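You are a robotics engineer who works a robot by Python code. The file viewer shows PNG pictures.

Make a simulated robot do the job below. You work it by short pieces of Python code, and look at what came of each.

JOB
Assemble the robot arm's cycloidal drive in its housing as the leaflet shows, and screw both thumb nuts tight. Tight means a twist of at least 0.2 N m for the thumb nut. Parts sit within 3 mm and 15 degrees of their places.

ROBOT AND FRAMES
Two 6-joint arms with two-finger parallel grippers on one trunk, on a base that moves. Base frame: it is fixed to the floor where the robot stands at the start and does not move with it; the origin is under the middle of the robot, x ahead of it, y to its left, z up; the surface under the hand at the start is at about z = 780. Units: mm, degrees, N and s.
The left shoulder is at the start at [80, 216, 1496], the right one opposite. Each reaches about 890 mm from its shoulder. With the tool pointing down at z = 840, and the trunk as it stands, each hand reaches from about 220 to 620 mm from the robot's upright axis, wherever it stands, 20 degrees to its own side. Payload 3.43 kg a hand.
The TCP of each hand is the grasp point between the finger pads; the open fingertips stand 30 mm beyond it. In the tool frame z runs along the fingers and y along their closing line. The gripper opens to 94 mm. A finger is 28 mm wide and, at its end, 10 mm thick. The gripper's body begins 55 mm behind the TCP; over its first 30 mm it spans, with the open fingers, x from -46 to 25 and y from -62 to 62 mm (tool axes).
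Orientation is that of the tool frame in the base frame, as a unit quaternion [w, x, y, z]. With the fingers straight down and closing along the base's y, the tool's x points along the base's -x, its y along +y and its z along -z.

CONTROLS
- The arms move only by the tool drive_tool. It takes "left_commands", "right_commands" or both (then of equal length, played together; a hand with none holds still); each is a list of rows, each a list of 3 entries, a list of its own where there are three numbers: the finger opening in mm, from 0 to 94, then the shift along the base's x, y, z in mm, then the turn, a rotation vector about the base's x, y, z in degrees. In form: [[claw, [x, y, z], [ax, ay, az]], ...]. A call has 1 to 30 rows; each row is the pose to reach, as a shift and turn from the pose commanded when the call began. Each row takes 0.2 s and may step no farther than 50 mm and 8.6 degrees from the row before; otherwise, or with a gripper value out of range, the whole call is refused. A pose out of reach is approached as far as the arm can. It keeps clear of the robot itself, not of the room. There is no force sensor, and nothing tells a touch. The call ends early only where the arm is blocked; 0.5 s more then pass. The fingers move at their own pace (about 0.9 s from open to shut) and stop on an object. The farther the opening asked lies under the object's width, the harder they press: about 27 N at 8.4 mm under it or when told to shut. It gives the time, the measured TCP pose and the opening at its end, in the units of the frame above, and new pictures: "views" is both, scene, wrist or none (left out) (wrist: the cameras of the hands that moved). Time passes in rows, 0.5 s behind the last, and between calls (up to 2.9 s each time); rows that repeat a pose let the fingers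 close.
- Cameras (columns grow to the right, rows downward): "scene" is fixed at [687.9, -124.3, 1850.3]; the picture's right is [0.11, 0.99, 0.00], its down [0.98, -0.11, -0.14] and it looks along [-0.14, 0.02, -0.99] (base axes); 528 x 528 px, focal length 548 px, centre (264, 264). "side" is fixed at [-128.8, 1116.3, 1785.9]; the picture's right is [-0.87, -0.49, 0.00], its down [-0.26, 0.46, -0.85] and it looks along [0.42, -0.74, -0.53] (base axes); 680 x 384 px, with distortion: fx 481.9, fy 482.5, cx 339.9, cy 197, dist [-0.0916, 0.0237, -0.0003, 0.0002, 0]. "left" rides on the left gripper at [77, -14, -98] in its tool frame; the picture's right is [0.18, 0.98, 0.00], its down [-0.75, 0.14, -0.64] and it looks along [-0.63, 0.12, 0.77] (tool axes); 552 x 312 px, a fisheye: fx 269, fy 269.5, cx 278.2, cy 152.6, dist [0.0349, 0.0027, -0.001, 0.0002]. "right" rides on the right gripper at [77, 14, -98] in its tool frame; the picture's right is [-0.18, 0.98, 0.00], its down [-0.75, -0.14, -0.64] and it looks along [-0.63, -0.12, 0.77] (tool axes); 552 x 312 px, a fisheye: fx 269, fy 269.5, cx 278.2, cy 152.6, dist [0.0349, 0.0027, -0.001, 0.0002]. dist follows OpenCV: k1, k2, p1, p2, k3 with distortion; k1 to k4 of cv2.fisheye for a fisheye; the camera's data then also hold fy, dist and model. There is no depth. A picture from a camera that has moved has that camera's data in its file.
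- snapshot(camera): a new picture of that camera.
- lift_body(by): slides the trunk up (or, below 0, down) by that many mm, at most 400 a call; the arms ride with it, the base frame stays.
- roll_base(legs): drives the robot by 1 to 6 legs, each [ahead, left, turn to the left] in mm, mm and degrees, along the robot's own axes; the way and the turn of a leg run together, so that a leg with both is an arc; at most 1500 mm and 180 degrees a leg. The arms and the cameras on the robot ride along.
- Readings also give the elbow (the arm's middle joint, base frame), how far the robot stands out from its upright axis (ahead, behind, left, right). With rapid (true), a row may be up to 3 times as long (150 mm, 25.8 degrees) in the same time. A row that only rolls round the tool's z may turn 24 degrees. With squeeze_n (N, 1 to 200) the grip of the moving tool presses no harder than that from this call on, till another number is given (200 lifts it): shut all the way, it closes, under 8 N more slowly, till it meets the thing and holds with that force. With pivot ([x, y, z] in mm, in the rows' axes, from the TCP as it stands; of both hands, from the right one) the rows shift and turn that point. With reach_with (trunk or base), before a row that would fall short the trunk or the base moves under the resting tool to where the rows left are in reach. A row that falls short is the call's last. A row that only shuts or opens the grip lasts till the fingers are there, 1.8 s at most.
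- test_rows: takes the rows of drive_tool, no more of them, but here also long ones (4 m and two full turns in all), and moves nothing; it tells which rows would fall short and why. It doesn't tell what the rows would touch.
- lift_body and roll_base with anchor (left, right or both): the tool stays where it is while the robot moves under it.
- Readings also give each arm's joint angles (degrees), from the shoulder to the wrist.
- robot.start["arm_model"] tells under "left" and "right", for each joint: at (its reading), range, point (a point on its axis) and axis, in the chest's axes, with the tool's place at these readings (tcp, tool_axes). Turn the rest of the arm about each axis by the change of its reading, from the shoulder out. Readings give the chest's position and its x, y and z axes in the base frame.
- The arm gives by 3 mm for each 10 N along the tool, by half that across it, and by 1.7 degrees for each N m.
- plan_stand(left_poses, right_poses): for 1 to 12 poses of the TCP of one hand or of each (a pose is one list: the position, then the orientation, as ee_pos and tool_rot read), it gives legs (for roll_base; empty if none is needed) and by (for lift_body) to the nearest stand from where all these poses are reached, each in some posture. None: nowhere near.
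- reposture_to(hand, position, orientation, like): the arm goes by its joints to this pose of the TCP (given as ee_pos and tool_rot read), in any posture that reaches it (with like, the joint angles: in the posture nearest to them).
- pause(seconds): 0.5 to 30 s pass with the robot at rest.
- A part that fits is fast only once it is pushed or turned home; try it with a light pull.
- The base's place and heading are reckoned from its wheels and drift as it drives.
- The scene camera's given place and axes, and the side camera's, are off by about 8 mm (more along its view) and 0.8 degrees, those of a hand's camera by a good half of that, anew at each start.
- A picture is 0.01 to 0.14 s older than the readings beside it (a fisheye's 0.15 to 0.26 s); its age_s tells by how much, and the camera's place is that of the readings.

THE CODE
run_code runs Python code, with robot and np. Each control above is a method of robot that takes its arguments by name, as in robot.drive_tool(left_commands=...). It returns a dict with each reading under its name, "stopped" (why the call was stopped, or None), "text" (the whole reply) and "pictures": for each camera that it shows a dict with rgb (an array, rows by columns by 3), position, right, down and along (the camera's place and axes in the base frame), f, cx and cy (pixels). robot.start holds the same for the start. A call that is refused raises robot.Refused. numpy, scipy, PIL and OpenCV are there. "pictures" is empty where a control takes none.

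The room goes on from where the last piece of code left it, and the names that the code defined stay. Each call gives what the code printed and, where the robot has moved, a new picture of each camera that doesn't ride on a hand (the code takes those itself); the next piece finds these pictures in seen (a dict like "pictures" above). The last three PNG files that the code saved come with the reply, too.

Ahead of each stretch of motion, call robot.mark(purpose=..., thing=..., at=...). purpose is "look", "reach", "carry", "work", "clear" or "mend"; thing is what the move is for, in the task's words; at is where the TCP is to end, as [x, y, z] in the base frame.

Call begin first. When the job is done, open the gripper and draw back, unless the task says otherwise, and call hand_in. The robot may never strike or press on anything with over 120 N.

Request:
begin()

```text
The code runs in /workdir/runs/start0.
time_s: 0.0
left_ee_pos: [628.7, 110.3, 1125.1]
left_tool_rot: [-0.001, -0.001, 1.0, 0.0]
left_opening: 94.1
left_joint angles: [-10.8, 38.2, 0.0, 75.9, 0.0, -114.1, 10.8]
left_elbow: [327.0, 165.3, 1237.6]
right_ee_pos: [469.7, -339.8, 1042.8]
right_tool_rot: [0.001, 0.0, 1.0, 0.0]
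right_opening: 94.1
right_joint angles: [17.8, 10.9, 0.0, 104.5, 0.0, -115.2, -17.8]
right_elbow: [181.9, -249.9, 1146.5]
trunk travel left (down, up): [-827.0, 13.0]
robot x, y, heading: [-1.0, 1.7, -0.0]
stands out: [675.0, 387.0, 348.0, 402.0]
chest position: [0.3, -0.4, 1494.5]
chest axes: [[1.0, 0.0, -0.0003], [0.0, 1.0, 0.0001], [0.0003, -0.0001, 1.0]]
at 0 s; pictures: scene, side
```

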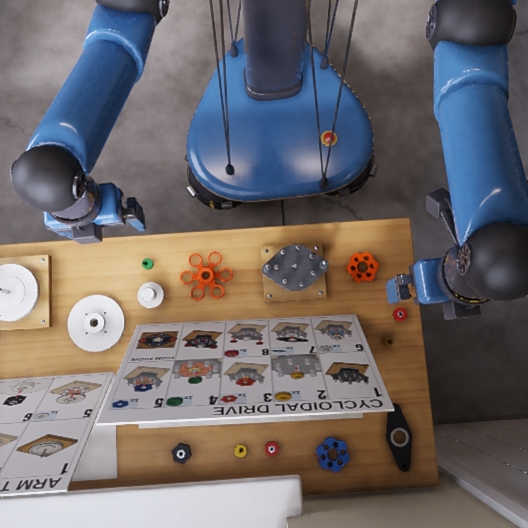

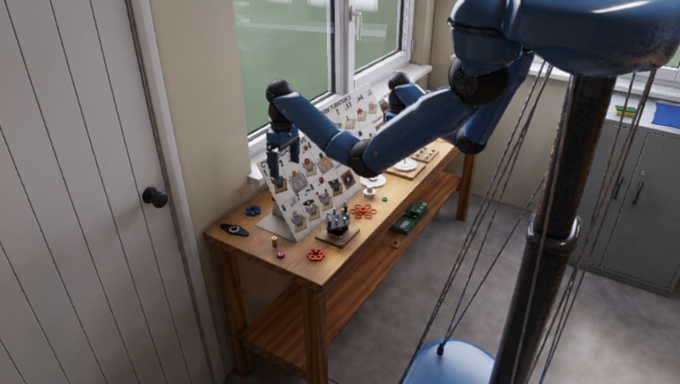

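```python
import numpy as np, cv2, json
from PIL import Image
print(robot.start.keys())
for k,v in robot.start.items():
    if k not in('pictures',): print(k, v)
for c,p in robot.start['pictures'].items():
    print(c,{k:(v if k!='rgb' else v.shape) for k,v in p.items()})
P={}
for c in ['scene','side','left','right']:
    r=robot.snapshot(camera=c)
    P[c]=r['pictures'][c]
    print(c,{k:(v if k!='rgb' else v.shape) for k,v in P[c].items()})
def save(im,name,s=1,box=None):
    if box is not None:
        im=im[box[1]:box[3],box[0]:box[2]]
    if s!=1: im=cv2.resize(im,None,fx=s,fy=s,interpolation=cv2.INTER_CUBIC)
    Image.fromarray(im).save(name)
save(P['scene']['rgb'][::-1,::-1].copy(),'a.png',4,(70,20,450,320))
save(P['left']['rgb'],'l.png',2)
save(P['right']['rgb'],'r.png',2)
```

```text
dict_keys(['stopped', 'text', 'time_s', 'left_ee_pos', 'left_tool_rot', 'left_opening', 'left_joint angles', 'left_elbow', 'right_ee_pos', 'right_tool_rot', 'right_opening', 'right_joint angles', 'right_elbow', 'trunk travel left (down, up)', 'robot x, y, heading', 'stands out', 'chest position', 'chest axes', 'pictures', 'arm_model'])
stopped None
text time_s: 0.0
left_ee_pos: [628.7, 110.3, 1125.1]
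left_tool_rot: [-0.001, -0.001, 1.0, 0.0]
left_opening: 94.1
left_joint angles: [-10.8, 38.2, 0.0, 75.9, 0.0, -114.1, 10.8]
left_elbow: [327.0, 165.3, 1237.6]
right_ee_pos: [469.7, -339.8, 1042.8]
right_tool_rot: [0.001, 0.0, 1.0, 0.0]
right_opening: 94.1
right_joint angles: [17.8, 10.9, 0.0, 104.5, 0.0, -115.2, -17.8]
right_elbow: [181.9, -249.9, 1146.5]
trunk travel left (down, up): [-827.0, 13.0]
robot x, y, heading: [-1.0, 1.7, -0.0]
stands out: [675.0, 387.0, 348.0, 402.0]
chest position: [0.3, -0.4, 1494.5]
chest axes: [[1.0, 0.0, -0.0003], [0.0, 1.0, 0.0001], [0.0003, -0.0001, 1.0]]
time_s 0.0
left_ee_pos [628.7, 110.3, 1125.1]
left_tool_rot [-0.001, -0.001, 1.0, 0.0]
left_opening 94.1
left_joint angles [-10.8, 38.2, 0.0, 75.9, 0.0, -114.1, 10.8]
left_elbow [327.0, 165.3, 1237.6]
right_ee_pos [469.7, -339.8, 1042.8]
right_tool_rot [0.001, 0.0, 1.0, 0.0]
right_opening 94.1
right_joint angles [17.8, 10.9, 0.0, 104.5, 0.0, -115.2, -17.8]
right_elbow [181.9, -249.9, 1146.5]
trunk travel left (down, up) [-827.0, 13.0]
robot x, y, heading [-1.0, 1.7, -0.0]
stands out [675.0, 387.0, 348.0, 402.0]
chest position [0.3, -0.4, 1494.5]
chest axes [[1.0, 0.0, -0.0003], [0.0, 1.0, 0.0001], [0.0003, -0.0001, 1.0]]
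arm_model {'left': {'at': [-10.83, 38.18, 0.0, 75.88, 0.0, -114.06, 10.83], 'range': [[-107.0, 107.0], [-66.0, 124.0], [0.0, 0.0], [2.0, 147.0], [-164.0, 164.0], [-115.0, 115.0], [-172.0, 172.0]], 'point': [[79.6, 215.7, 102.1], [79.6, 215.7, 0.2], [145.6, 203.1, -85.2], [328.3, 168.1, -261.8], [434.2, 147.9, -254.1], [627.9, 110.8, -166.0], [627.9, 110.8, -236.0]], 'axis': [[-0.0003, 0.0001, 1.0], [-0.1879, -0.9822, 0.0], [0.0, 0.0, 0.0], [-0.1879, -0.9822, 0.0], [-0.8968, 0.1715, -0.4079], [-0.1878, -0.9822, 0.0], [-0.0003, 0.0, 1.0]], 'slides': [False, False, False, False, False, False, False], 'tcp': [627.9, 110.8, -371.0], 'tool_axes': [[-1.0, 0.0, -0.0003], [0.0, 1.0, 0.0], [0.0003, 0.0, -1.0]]}, 'right': {'at': [17.76, 10.88, 0.0, 104.47, -0.01, -115.16, -17.76], 'range': [[-107.0, 107.0], [-66.0, 124.0], [0.0, 0.0], [2.0, 147.0], [-164.0, 164.0], [-115.0, 115.0], [-172.0, 172.0]], 'point': [[79.6, -215.5, 102.1], [79.6, -215.6, 0.2], [99.2, -221.8, -106.5], [179.5, -247.5, -348.7], [282.0, -280.4, -338.6], [467.8, -339.9, -246.1], [468.1, -340.0, -316.1]], 'axis': [[0.0003, -0.0001, -1.0], [-0.305, -0.9523, 0.0], [0.0, 0.0, 0.0], [-0.305, -0.9523, 0.0], [0.8606, -0.2756, 0.4283], [-0.3051, -0.9523, 0.0001], [0.0033, -0.0011, -1.0]], 'slides': [False, False, False, False, False, False, False], 'tcp': [468.5, -340.1, -451.1], 'tool_axes': [[-1.0, 0.0001, -0.0033], [0.0001, 1.0, -0.0011], [0.0033, -0.0011, -1.0]]}}
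scene {'position': array([ 687.9, -124.3, 1850.3]), 'right': array([0.114 , 0.9935, 0.    ]), 'down': array([ 0.9837, -0.1129, -0.1401]), 'along': array([-0.1392,  0.016 , -0.9901]), 'f': 548.0, 'cx': 264.0, 'cy': 264.0, 'age_s': 0.125, 'rgb': (528, 528, 3)}
right {'position': array([ 392.4, -325.3, 1140.1]), 'right': array([ 1.846e-01,  9.828e-01, -1.000e-04]), 'down': array([ 0.7522, -0.1413,  0.6436]), 'along': array([ 0.6325, -0.1189, -0.7654]), 'f': 269.0, 'cx': 278.2, 'cy': 152.6, 'fy': 269.5, 'dist': array([ 0.0349,  0.0027, -0.001 ,  0.0002]), 'model': 'fisheye', 'age_s': 0.161, 'rgb': (312, 552, 3)}
left {'position': array([ 553.7,   97.4, 1222.2]), 'right': array([-0.1843,  0.9829, -0.0013]), 'down': array([0.7522, 0.1419, 0.6434]), 'along': array([ 0.6326,  0.1176, -0.7655]), 'f': 269.0, 'cx': 278.2, 'cy': 152.6, 'fy': 269.5, 'dist': array([ 0.0349,  0.0027, -0.001 ,  0.0002]), 'model': 'fisheye', 'age_s': 0.189, 'rgb': (312, 552, 3)}
side {'position': array([-128.8, 1116.3, 1785.9]), 'right': array([-0.8696, -0.4938,  0.    ]), 'down': array([-0.2618,  0.4609, -0.848 ]), 'along': array([ 0.4187, -0.7374, -0.5301]), 'f': 481.9, 'cx': 339.9, 'cy': 197.0, 'fy': 482.5, 'dist': array([-0.0916,  0.0237, -0.0003,  0.0002,  0.    ]), 'model': 'radial', 'age_s': 0.1, 'rgb': (384, 680, 3)}
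scene {'position': array([ 687.9, -124.3, 1850.3]), 'right': array([0.114 , 0.9935, 0.    ]), 'down': array([ 0.9837, -0.1129, -0.1401]), 'along': array([-0.1392,  0.016 , -0.9901]), 'f': 548.0, 'cx': 264.0, 'cy': 264.0, 'age_s': 0.125, 'rgb': (528, 528, 3)}
side {'position': array([-128.8, 1116.3, 1785.9]), 'right': array([-0.8696, -0.4938,  0.    ]), 'down': array([-0.2618,  0.4609, -0.848 ]), 'along': array([ 0.4187, -0.7374, -0.5301]), 'f': 481.9, 'cx': 339.9, 'cy': 197.0, 'fy': 482.5, 'dist': array([-0.0916,  0.0237, -0.0003,  0.0002,  0.    ]), 'model': 'radial', 'age_s': 0.1, 'rgb': (384, 680, 3)}
left {'position': array([ 553.7,   97.4, 1222.2]), 'right': array([-0.1843,  0.9829, -0.0013]), 'down': array([0.7522, 0.1419, 0.6434]), 'along': array([ 0.6326,  0.1176, -0.7655]), 'f': 269.0, 'cx': 278.2, 'cy': 152.6, 'fy': 269.5, 'dist': array([ 0.0349,  0.0027, -0.001 ,  0.0002]), 'model': 'fisheye', 'age_s': 0.189, 'rgb': (312, 552, 3)}
right {'position': array([ 392.4, -325.3, 1140.1]), 'right': array([ 1.846e-01,  9.828e-01, -1.000e-04]), 'down': array([ 0.7522, -0.1413,  0.6436]), 'along': array([ 0.6325, -0.1189, -0.7654]), 'f': 269.0, 'cx': 278.2, 'cy': 152.6, 'fy': 269.5, 'dist': array([ 0.0349,  0.0027, -0.001 ,  0.0002]), 'model': 'fisheye', 'age_s': 0.161, 'rgb': (312, 552, 3)}
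at 0 s; pictures: a.png, l.png, r.png
```

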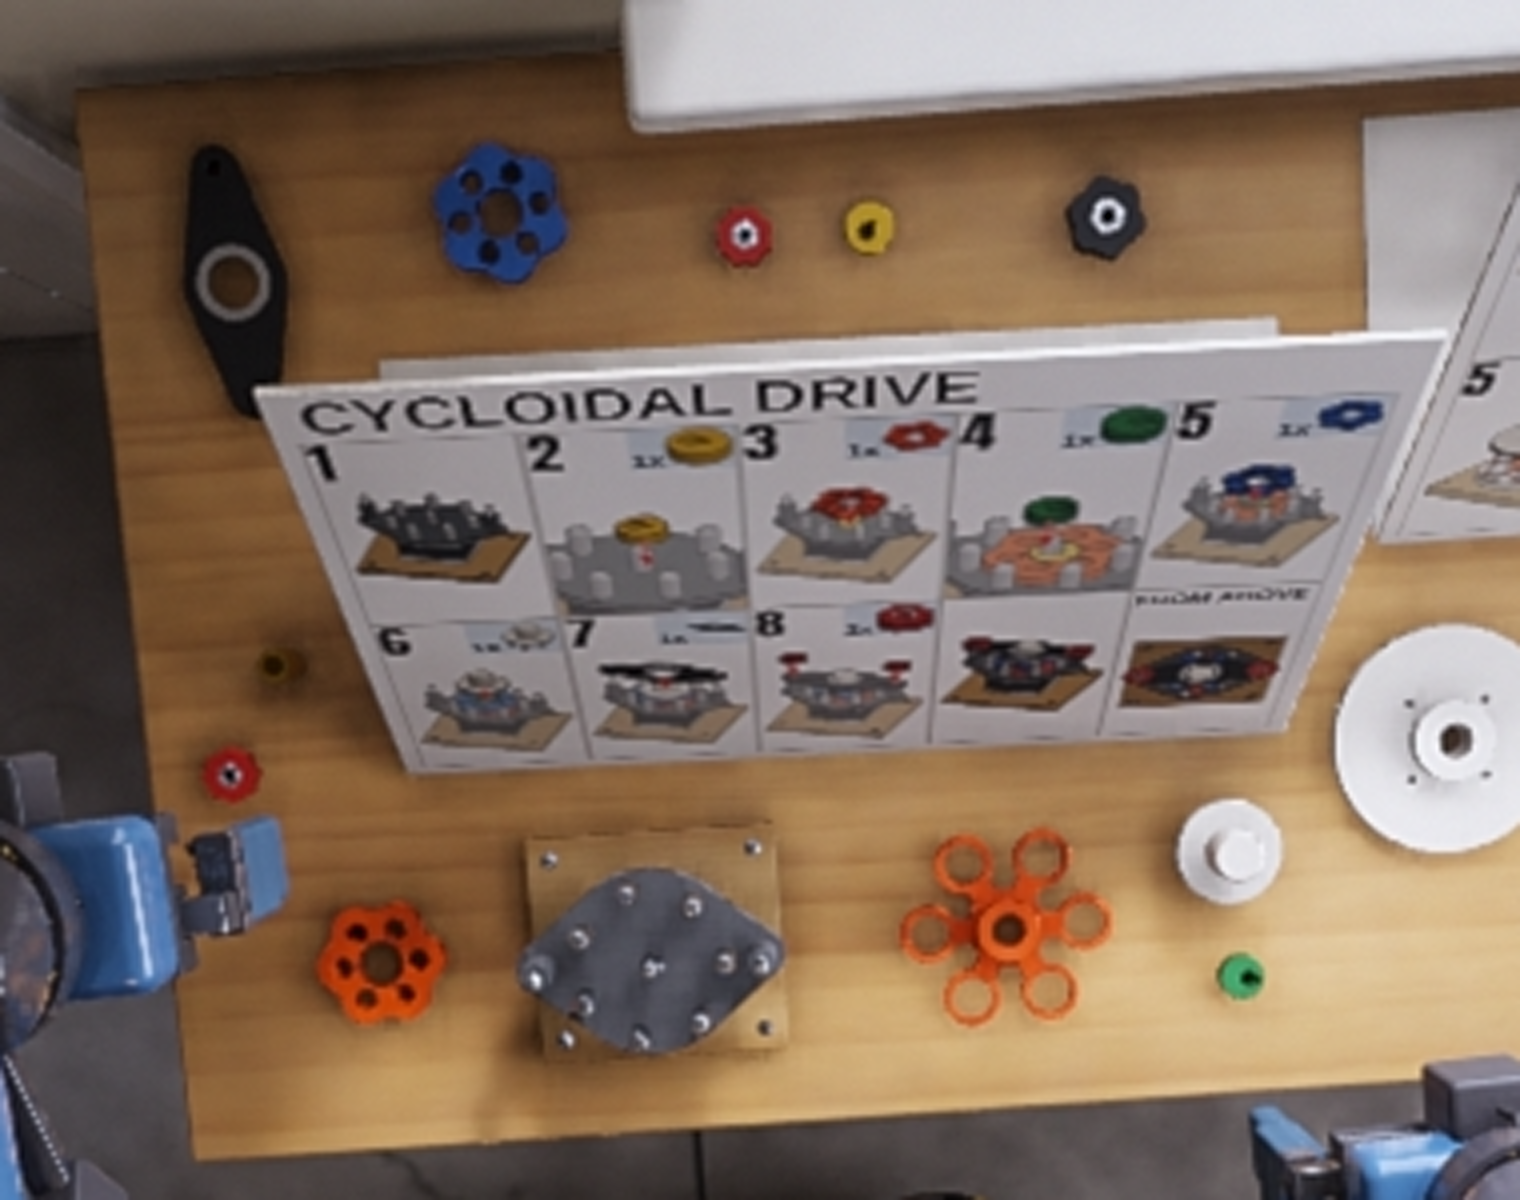

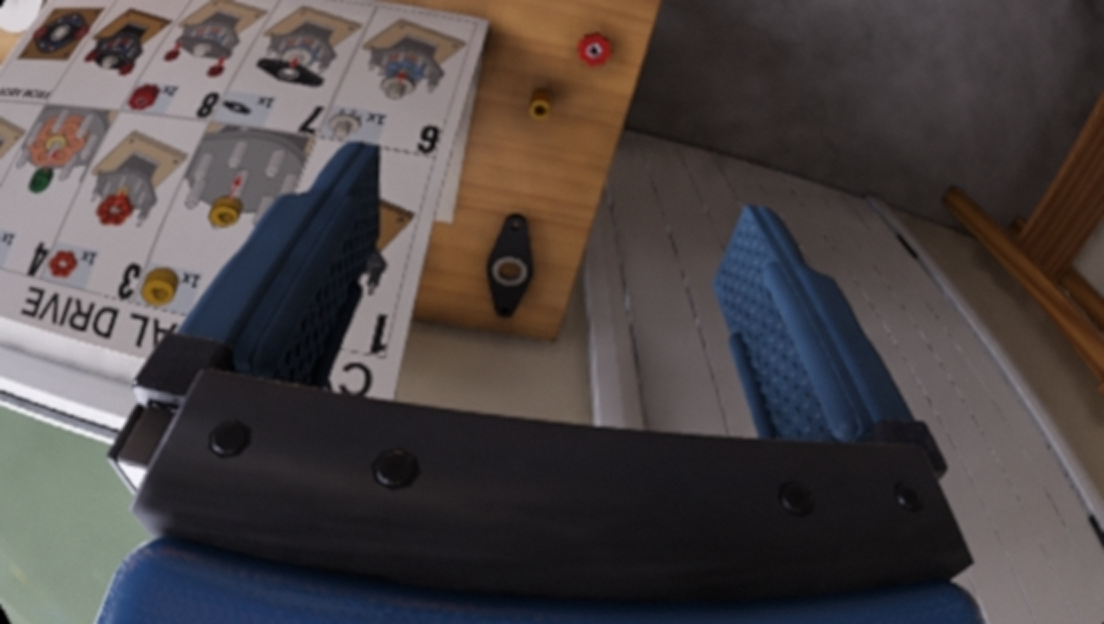

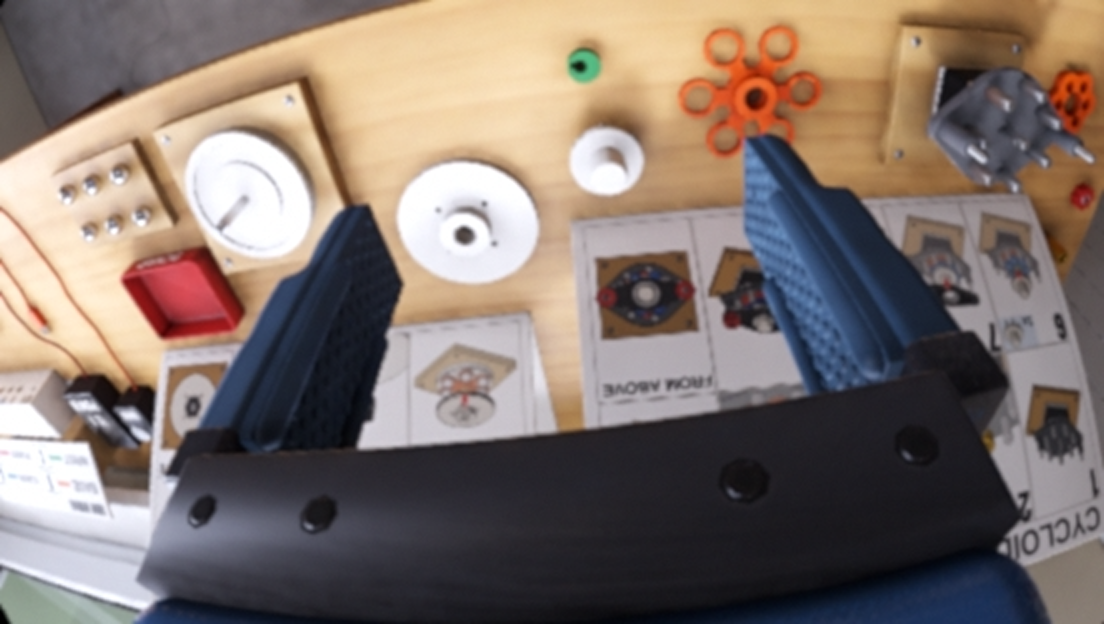

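```python
save(P['side']['rgb'],'a.png',6,(200,100,440,300))
save(P['left']['rgb'][::-1,::-1].copy(),'l.png',5,(220,110,552,312))
save(P['right']['rgb'][::-1,::-1].copy(),'r.png',5,(0,20,300,312))
```

```text
at 0 s; pictures: a.png, l.png, r.png
```

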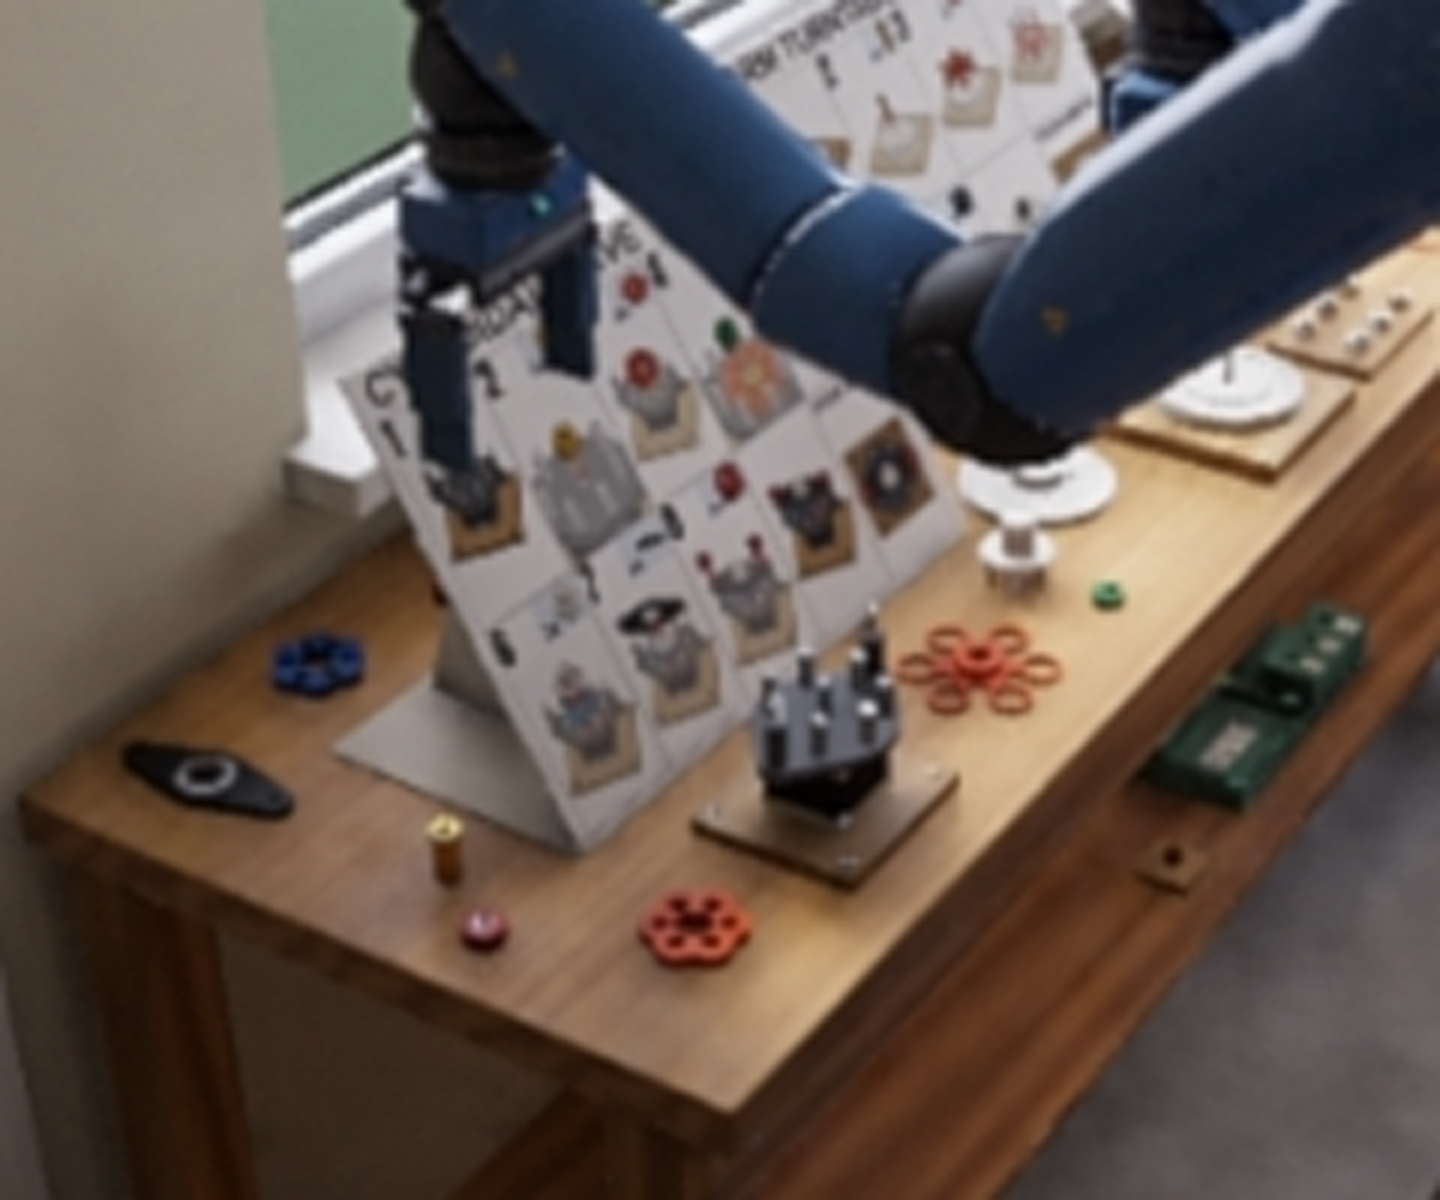

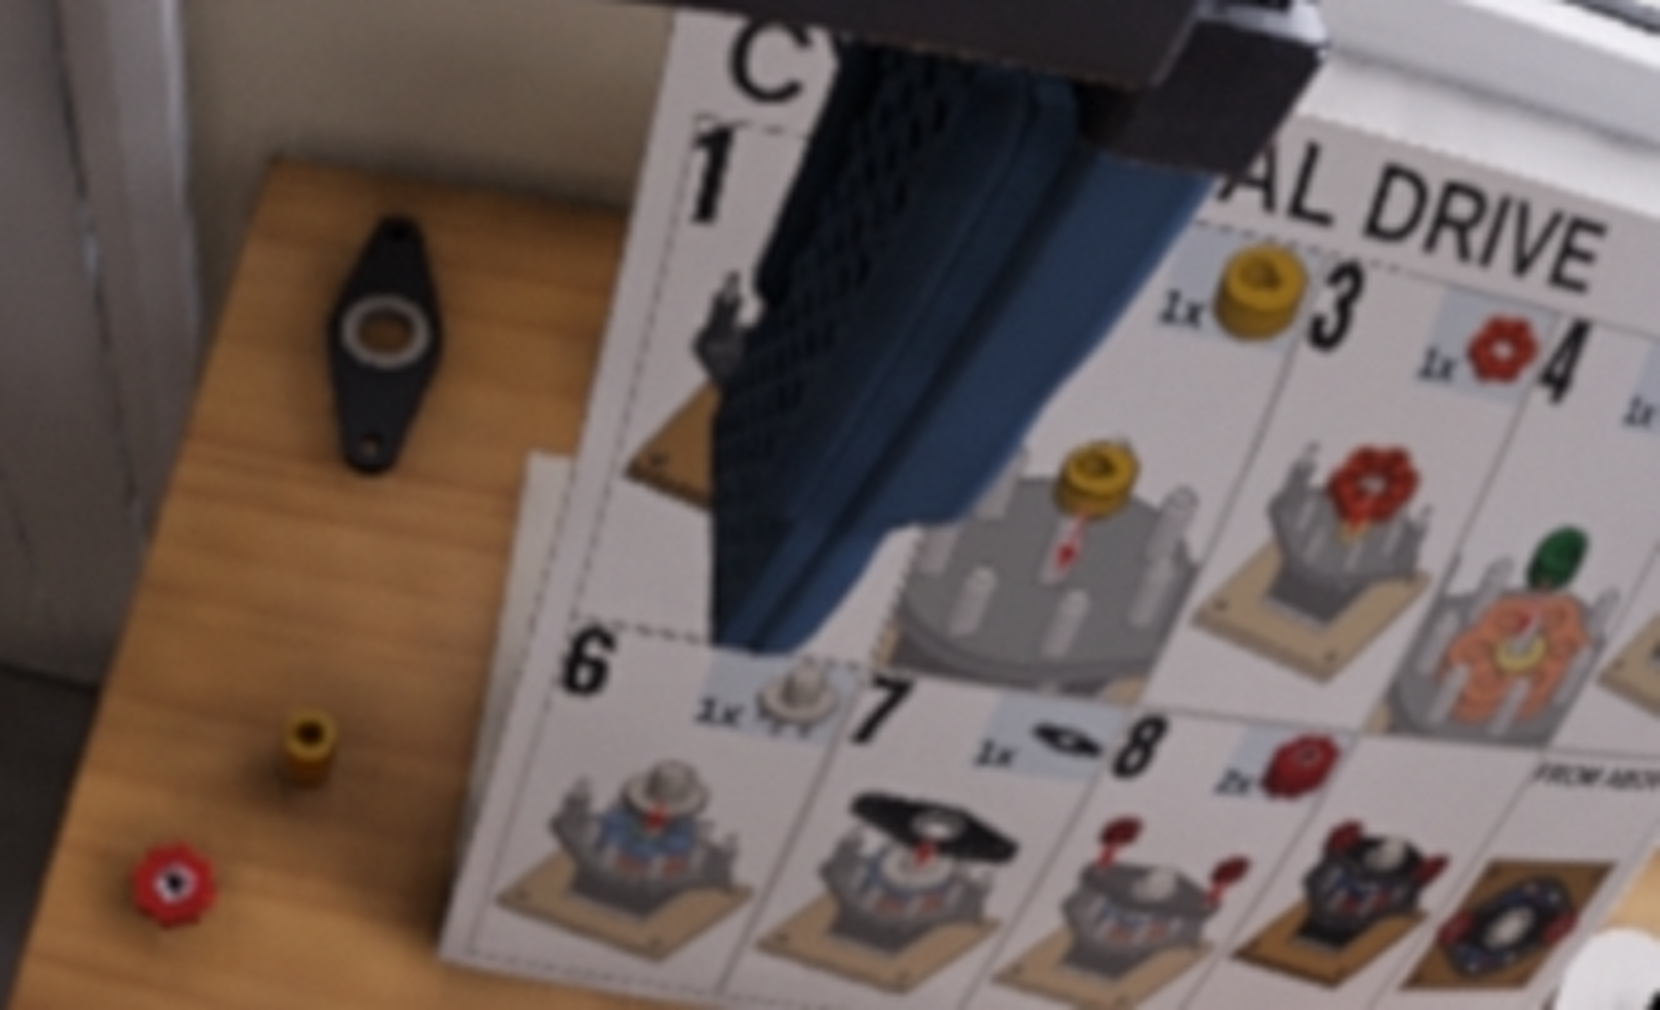

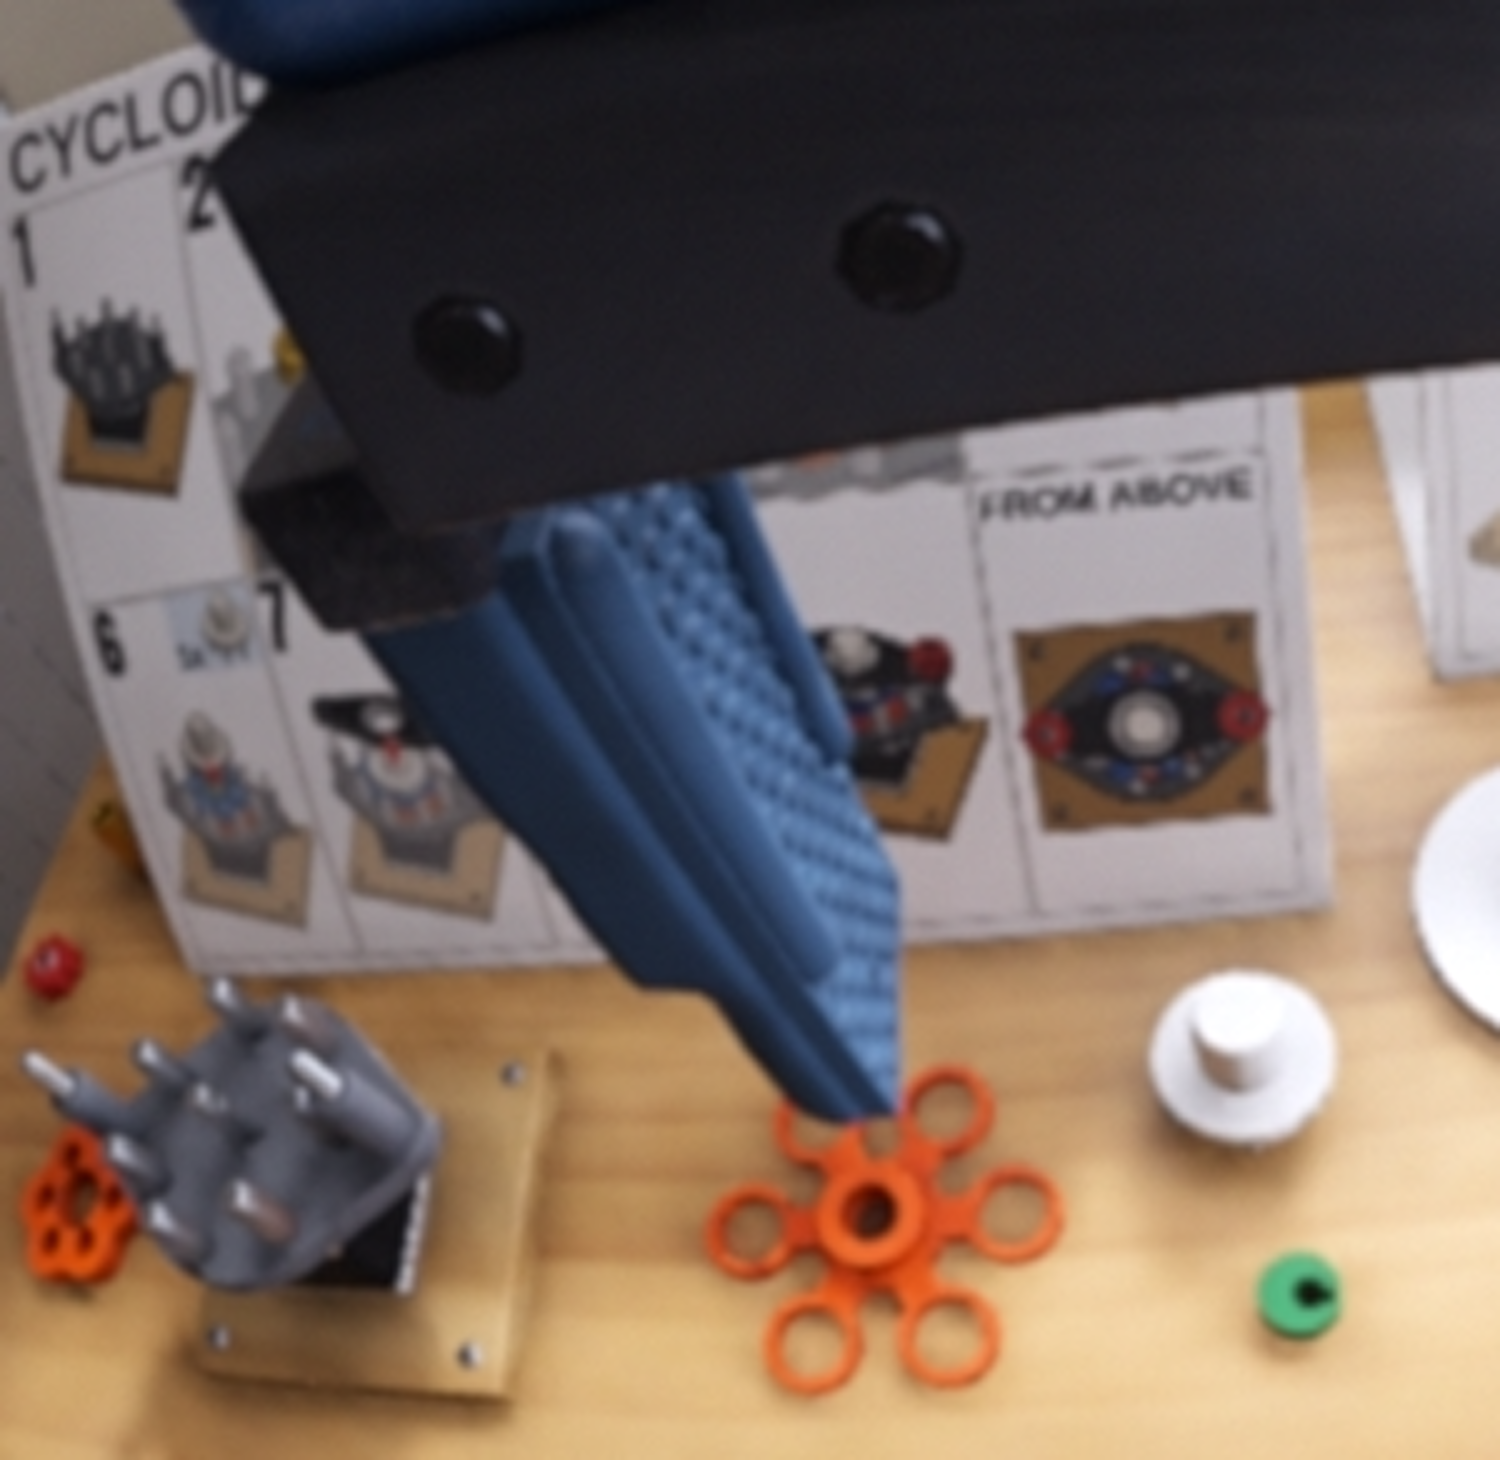

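```python
from scipy.spatial.transform import Rotation as Rot
from scipy.optimize import least_squares
def camR(p): return np.array([p['right'],p['down'],p['along']],float)
def ray(p,uv):
    uv=np.asarray(uv,float).reshape(-1,1,2)
    K=np.array([[p['f'],0,p['cx']],[0,p.get('fy',p['f']),p['cy']],[0,0,1.]])
    m=p.get('model')
    if m=='fisheye':
        xd=(uv[:,0,0]-p['cx'])/p['f']; yd=(uv[:,0,1]-p['cy'])/p['fy']
        td=np.hypot(xd,yd); k=p['dist']; t=td.copy()
        for _ in range(10):
            t=t-(t*(1+k[0]*t**2+k[1]*t**4+k[2]*t**6+k[3]*t**8)-td)/(1+3*k[0]*t**2+5*k[1]*t**4+7*k[2]*t**6+9*k[3]*t**8)
        s=np.sin(t)/np.maximum(td,1e-9)
        d=np.stack([xd*s,yd*s,np.cos(t)],1)
    else:
        n=cv2.undistortPoints(uv,K,np.array(p.get('dist',np.zeros(5)),float)).reshape(-1,2)
        d=np.c_[n,np.ones(len(n))]
    d=d@camR(p); return d/np.linalg.norm(d,axis=1,keepdims=True)
def proj(p,X):
    X=np.asarray(X,float); sh=X.shape[:-1]
    c=(X.reshape(-1,3)-p['position'])@camR(p).T
    m=p.get('model')
    if m=='fisheye':
        r=np.hypot(c[:,0],c[:,1]); t=np.arctan2(r,c[:,2]); k=p['dist']
        td=t*(1+k[0]*t**2+k[1]*t**4+k[2]*t**6+k[3]*t**8); s=td/np.maximum(r,1e-9)
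        x=c[:,0]*s;y=c[:,1]*s
    else:
        x=c[:,0]/c[:,2];y=c[:,1]/c[:,2]
        if m=='radial':
            k=p['dist'];r2=x*x+y*y;g=1+k[0]*r2+k[1]*r2**2+k[4]*r2**3
            x,y=x*g+2*k[2]*x*y+k[3]*(r2+2*x*x), y*g+k[2]*(r2+2*y*y)+2*k[3]*x*y
    return np.stack([x*p['f']+p['cx'],y*p.get('fy',p['f'])+p['cy']],1).reshape(sh+(2,))
def onz(p,uv,z):
    d=ray(p,uv); o=np.array(p['position'],float)
    return (o+d*((z-o[2])/d[:,2:3])).squeeze()
def tri(obs):
    A=np.zeros((3,3));b=np.zeros(3);L=[]
    for p,uv in obs:
        d=ray(p,uv)[0];M=np.eye(3)-np.outer(d,d);A+=M;b+=M@p['position'];L.append((M,np.array(p['position'])))
    X=np.linalg.solve(A,b);return X,[round(float(np.linalg.norm(M@(X-o))),1) for M,o in L]
def ortho(p,c,z,half=60,res=0.2):
    # top view: up = +x, left = +y
    n=int(2*half/res); a=(np.arange(n)-(n-1)/2)*res
    X=np.zeros((n,n,3));X[...,0]=c[0]-a[:,None];X[...,1]=c[1]-a[None,:];X[...,2]=z
    uv=proj(p,X).astype(np.float32)
    return cv2.remap(p['rgb'],uv[...,0],uv[...,1],cv2.INTER_CUBIC)
np.set_printoptions(precision=2,suppress=True,linewidth=160)
def sc(x,y): return (527-(70+(x+.5)/4-.5),527-(20+(y+.5)/4-.5))
def sd(x,y): return (200+(x+.5)/6-.5,100+(y+.5)/6-.5)
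def lf(x,y): return (551-(220+(x+.5)/5-.5),311-(110+(y+.5)/5-.5))
def rt(x,y): return (551-(0+(x+.5)/5-.5),311-(20+(y+.5)/5-.5))
S,D,L,R_=P['scene'],P['side'],P['left'],P['right']
pts={'bridge':[(S,sc(233,282)),(D,sd(205,773)),(L,lf(385,330))],
'nut1':[(S,sc(231,775)),(D,sd(484,922)),(L,lf(175,882)),(R_,rt(48,962))],
'tube':[(S,sc(273,665)),(D,sd(445,828)),(L,lf(310,733))],
'odisc':[(S,sc(382,962)),(D,sd(695,920)),(R_,rt(80,1195))],
'bdisc':[(S,sc(500,212)),(D,sd(318,660))],
'green':[(S,sc(1241,975)),(D,sd(1108,590)),(R_,rt(1298,1292))],
'outtop':[(S,sc(1238,853)),(R_,rt(1238,1012))],
'star':[(S,sc(1007,930)),(D,sd(980,653)),(R_,rt(872,1210))],
'studL':[(S,sc(535,978)),(R_,rt(32,1058))],
'studR':[(S,sc(763,963)),(D,sd(872,608)),(R_,rt(303,1060))],
'leafTL':[(S,sc(256,387)),(D,sd(338,378))],
'leafBL':[(S,sc(410,772)),(D,sd(580,852)),(L,lf(441,958)),(R_,rt(192,975))],
'leafBR':[(S,sc(1287,730)),(D,sd(968,530)),(R_,rt(1333,905))],
'tabFL':[(S,sc(195,1160)),(D,sd(735,1112))],
'tabBL':[(S,sc(78,90)),(D,sd(20,800)),(L,lf(272,160))],
'sill':[(S,sc(635,130)),(D,sd(358,483))],
'standBL':[(S,sc(381,361)),(D,sd(332,748)),(L,lf(530,455))],
}
for k,o in pts.items():
    X,e=tri(o);print(k,X,e,' scene@785',onz(S,o[0][1],785))
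for k,uv in dict(nut2=(743,235),yellow=(869,228),knob=(1106,215),bdisc=(500,212)).items(): print(k,onz(S,sc(*uv),790))
print('leafTR',onz(S,sc(1446,331),1030))
```

```text
bridge [883.82 105.26 789.17] [8.4, 6.1, 7.1]  scene@785 [893.11 107.81 785.  ]
nut1 [649.05 143.43 797.49] [16.2, 3.2, 3.3, 13.8]  scene@785 [664.63 143.05 785.  ]
tube [703.97 106.73 816.95] [9.9, 5.3, 7.9]  scene@785 [714.56 115.13 785.  ]
odisc [552.14  83.85 796.85] [15.0, 3.3, 14.2]  scene@785 [565.68  83.04 785.  ]
bdisc [903.15 -25.28 792.34] [6.4, 6.4]  scene@785 [910.2  -20.99 785.  ]
green [ 499.14 -331.19  793.99] [13.6, 6.4, 14.6]  scene@785 [ 511.23 -335.    785.  ]
outtop [ 570.24 -328.62  797.48] [7.7, 7.7]  scene@785 [ 571.23 -338.62  785.  ]
star [ 534.86 -219.83  798.87] [13.5, 5.8, 13.8]  scene@785 [ 546.46 -223.09  785.  ]
studL [550.39   3.78 889.73] [14.3, 14.3]  scene@785 [549.26   9.51 785.  ]
studR [ 545.04 -101.68  894.84] [13.9, 4.7, 14.5]  scene@785 [ 543.88 -102.56  785.  ]
leafTL [ 801.26   44.44 1049.66] [5.0, 5.0]  scene@785 [844.36 104.13 785.  ]
leafBL [640.92  59.35 792.34] [15.9, 3.1, 4.2, 14.7]  scene@785 [656.18  56.66 785.  ]
leafBR [ 617.69 -363.43  785.66] [10.9, 7.6, 14.0]  scene@785 [ 627.91 -367.18  785.  ]
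tabFL [470.26 186.98 778.46] [7.6, 7.6]  scene@785 [477.92 189.14 785.  ]
tabBL [979.17 167.6  775.77] [9.7, 8.0, 7.3]  scene@785 [986.61 166.54 785.  ]
sill [912.55 -94.05 882.23] [4.6, 4.6]  scene@785 [939.47 -88.25 785.  ]
standBL [840.1   41.91 782.94] [9.7, 6.9, 7.9]  scene@785 [849.45  43.74 785.  ]
nut2 [ 886.  -132.7  790. ]
yellow [ 882.43 -191.41  790.  ]
knob [ 875.64 -301.7   790.  ]
bdisc [909.15 -21.47 790.  ]
leafTR [ 778.71 -380.37 1030.  ]
at 0 s; pictures: none, as the robot has not moved
```

```python
def adj(p,v):
    q=dict(p); Rm=Rot.from_rotvec(np.radians(v[3:6])).as_matrix()
    q['position']=np.array(p['position'])+v[:3]
    for k in('right','down','along'): q[k]=Rm@np.array(p[k])
    return q
cams=[S,D,L,R_]; ids={id(c):i for i,c in enumerate(cams)}
names=list(pts)
X0=np.array([tri(pts[k])[0] for k in names])
sig=np.array([[6,6,8,.6,.6,.6]]*2+[[3,3,3,.35,.35,.35]]*2)
def res(v):
    cv=v[:24].reshape(4,6);X=v[24:].reshape(-1,3);cs=[adj(c,w) for c,w in zip(cams,cv)]
    r=[(cv/sig).ravel()]
    for k,x in zip(names,X):
        for p,uv in pts[k]: r.append((proj(cs[ids[id(p)]],x)-uv)/0.5)
        if k in('tabFL','tabBL','standBL','leafBL','leafBR'): r.append([(x[2]-781)/3])
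    return np.concatenate(r)
o=least_squares(res,np.r_[np.zeros(24),X0.ravel()],loss='soft_l1')
cv_=o.x[:24].reshape(4,6);print(cv_,o.cost)
S2,D2,L2,R2=[adj(c,w) for c,w in zip(cams,cv_)]
for k,x in zip(names,o.x[24:].reshape(-1,3)):print(k,x)
for k,uv in dict(nut2=(743,235),yellow=(869,228),knob=(1106,215),bdisc=(500,212),standBR=(1277,319)).items(): print(k,onz(S2,sc(*uv),790))
print('leafTR',onz(S2,sc(1446,331),1048),'sill far',onz(S2,sc(1519,82),880))
print('base', [onz(S2,uv,200) for uv in [(283,203),(187,165),(376,150),(215,207),(345,198)]])
def floor(p,c,z,half,res_): 
    im=ortho(p,c,z,half,res_).copy()
    for g in range(-2000,2001,200):
        r=int((c[0]-g+half)/res_);cc=int((c[1]-g+half)/res_)
        cv2.line(im,(0,r),(im.shape[1],r),(255,255,0),1);cv2.putText(im,f'x{g}',(0,r-2),0,.45,(255,255,0))
        cv2.line(im,(cc,0),(cc,im.shape[0]),(255,255,0),1);cv2.putText(im,f'y{g}',(cc+2,12),0,.45,(255,255,0))
    return im
save(floor(L2,(500,600),0,900,2),'l.png')
save(floor(D2,(400,0),0,900,2),'r.png')
save(floor(S2,(300,0),150,700,1.5),'a.png')
```

```text
[[-8.43  1.41 -2.84  0.17  0.63  0.15]
 [-3.74  1.32  4.63  0.57 -0.12 -0.26]
 [-0.66  1.69 -1.99  0.12  0.13 -0.18]
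 [ 5.79 -3.04 -2.09 -0.23  0.12 -0.34]] 15.226604985412667
bridge [870.57 110.42 791.62]
nut1 [644.82 145.19 792.38]
tube [693.51 111.72 817.37]
odisc [546.68  85.75 791.72]
bdisc [887.58 -17.05 790.76]
green [ 491.92 -330.16  787.27]
outtop [ 556.93 -326.69  825.01]
star [ 528.32 -218.85  793.07]
studL [543.43   0.11 892.55]
studR [ 538.89 -100.67  889.76]
leafTL [ 787.5    50.99 1047.63]
leafBL [635.87  60.26 787.08]
leafBR [ 608.94 -361.12  783.37]
tabFL [455.83 194.95 779.55]
tabBL [965.69 172.38 778.6 ]
sill [896.93 -86.7  879.52]
standBL [828.24  47.99 783.28]
nut2 [ 865.09 -127.62  790.  ]
yellow [ 861.67 -186.06  790.  ]
knob [ 855.16 -295.8   790.  ]
bdisc [887.87 -16.85 790.  ]
standBR [ 799.8  -370.93  790.  ]
leafTR [ 759.69 -369.36 1048.  ] sill far [ 874.31 -458.23  880.  ]
base [array([246.12, -12.26, 200.  ]), array([  91.35, -296.36,  200.  ]), array([108.31, 298.2 , 200.  ]), array([ 235.44, -222.59,  200.  ]), array([251.61, 180.58, 200.  ])]
at 0 s; pictures: l.png, r.png, a.png
```

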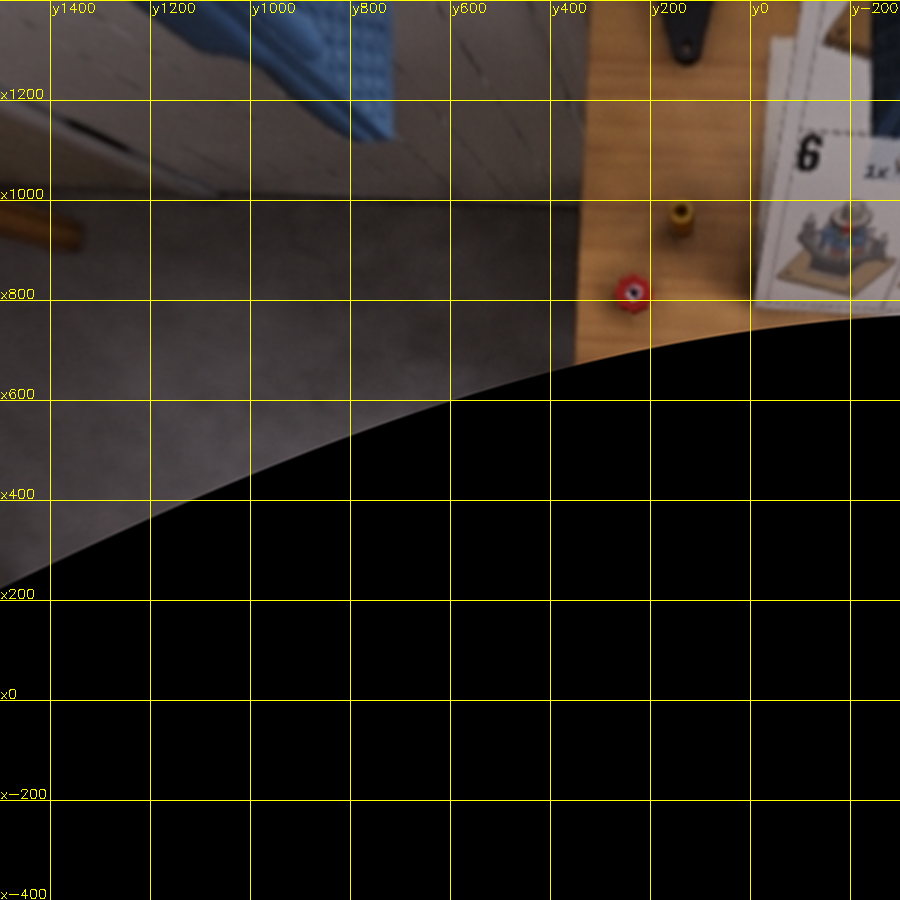

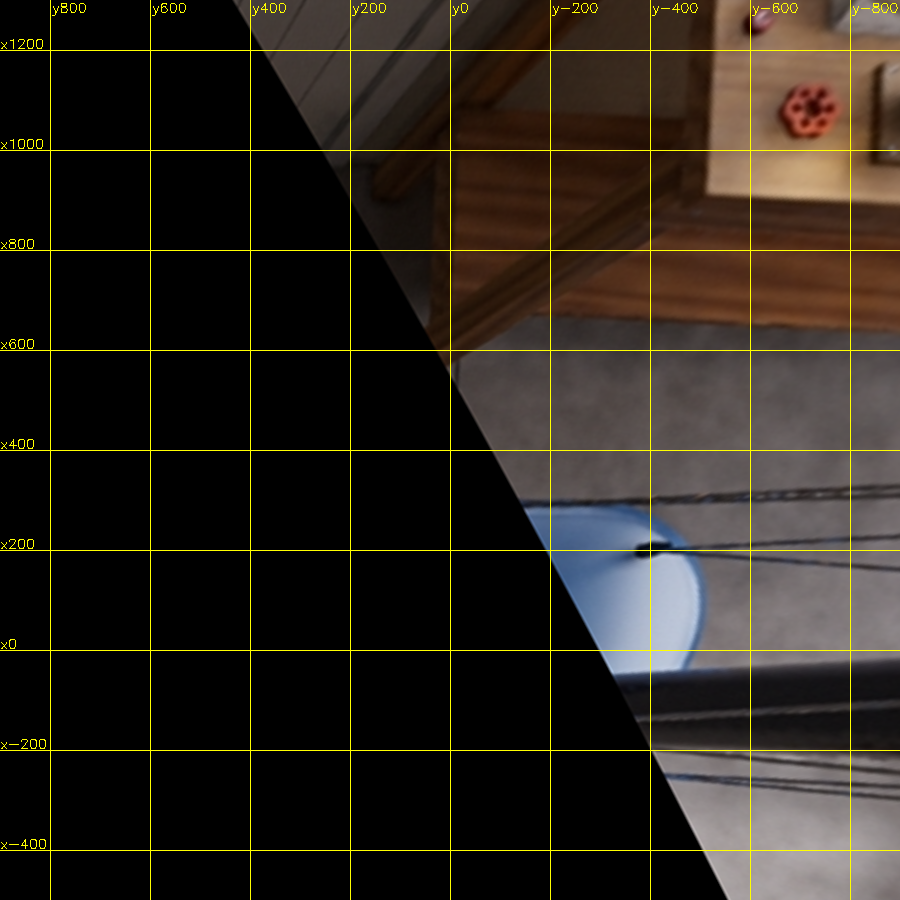

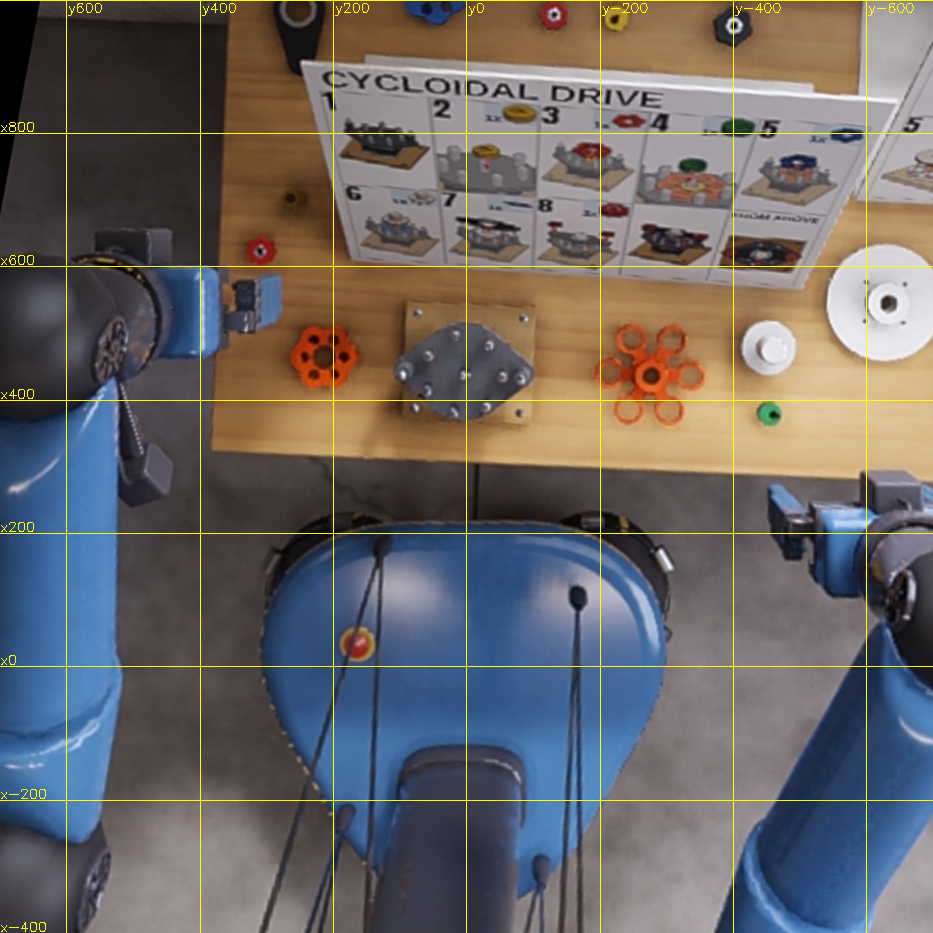

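```python
def Rq(q): return Rot.from_quat([q[1],q[2],q[3],q[0]]).as_matrix()
def planeview(p,o,u,v,hu,hv,res_,grid=50):
    a=np.arange(-hu,hu,res_);b=np.arange(-hv,hv,res_)
    X=np.array(o,float)+a[None,:,None]*np.array(u,float)+b[:,None,None]*np.array(v,float)
    uv=proj(p,X).astype(np.float32);im=cv2.remap(p['rgb'],uv[...,0],uv[...,1],cv2.INTER_CUBIC)
    im=(255*(im/255.)**0.7).astype(np.uint8)
    if grid:
      for g in range(-1000,1001,grid):
        c=int((g+hu)/res_);r=int((g+hv)/res_)
        if 0<=c<im.shape[1]: im[::3,c]=(255,255,0);cv2.putText(im,str(g),(c+2,12),0,.4,(255,255,0))
        if 0<=r<im.shape[0]: im[r,::3]=(255,255,0);cv2.putText(im,str(g),(0,r-2),0,.4,(255,255,0))
    return im
tl=np.array(robot.start['left_ee_pos'])
d=tl+[0,0,120]-D2['position'];d/=np.linalg.norm(d);u=np.cross(d,[0,0,1]);u/=np.linalg.norm(u);print(u,d)
save(planeview(D2,tl+[0,0,100],u,[0,0,-1],250,250,.5),'a.png')
save(np.hstack([planeview(S2,tl+[0,0,100],[0,-1,0],[-1,0,0],150,200,.4),planeview(S2,np.array(robot.start['right_ee_pos'])+[0,0,100],[0,-1,0],[-1,0,0],150,200,.4)]),'l.png')
save((255*(D['rgb']/255.)**0.6).astype(np.uint8),'r.png',6,(130,150,330,290))
def onx(p,uv,x):
    d=ray(p,uv)[0];o=p['position'];return o+d*(x-o[0])/d[0]
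print('knob',onx(D2,(148,194),1000),onx(D2,(161,200),940))
print('rib foot',onz(D2,sd(435,685),782),onz(D2,sd(503,716),782),'wall corner',onx(D2,sd(303,440),955), 'sill bottom',onx(D2,sd(358,515),897))
```

```text
[-0.8 -0.6  0. ] [ 0.55 -0.73 -0.4 ]
knob [1000.    325.32 1013.66] [ 940.    327.97 1011.72]
rib foot [814.58 -40.27 782.  ] [758.38 -33.2  782.  ] wall corner [ 955.   -104.7   885.69] sill bottom [897.   -82.12 858.67]
at 0 s; pictures: a.png, l.png, r.png
```

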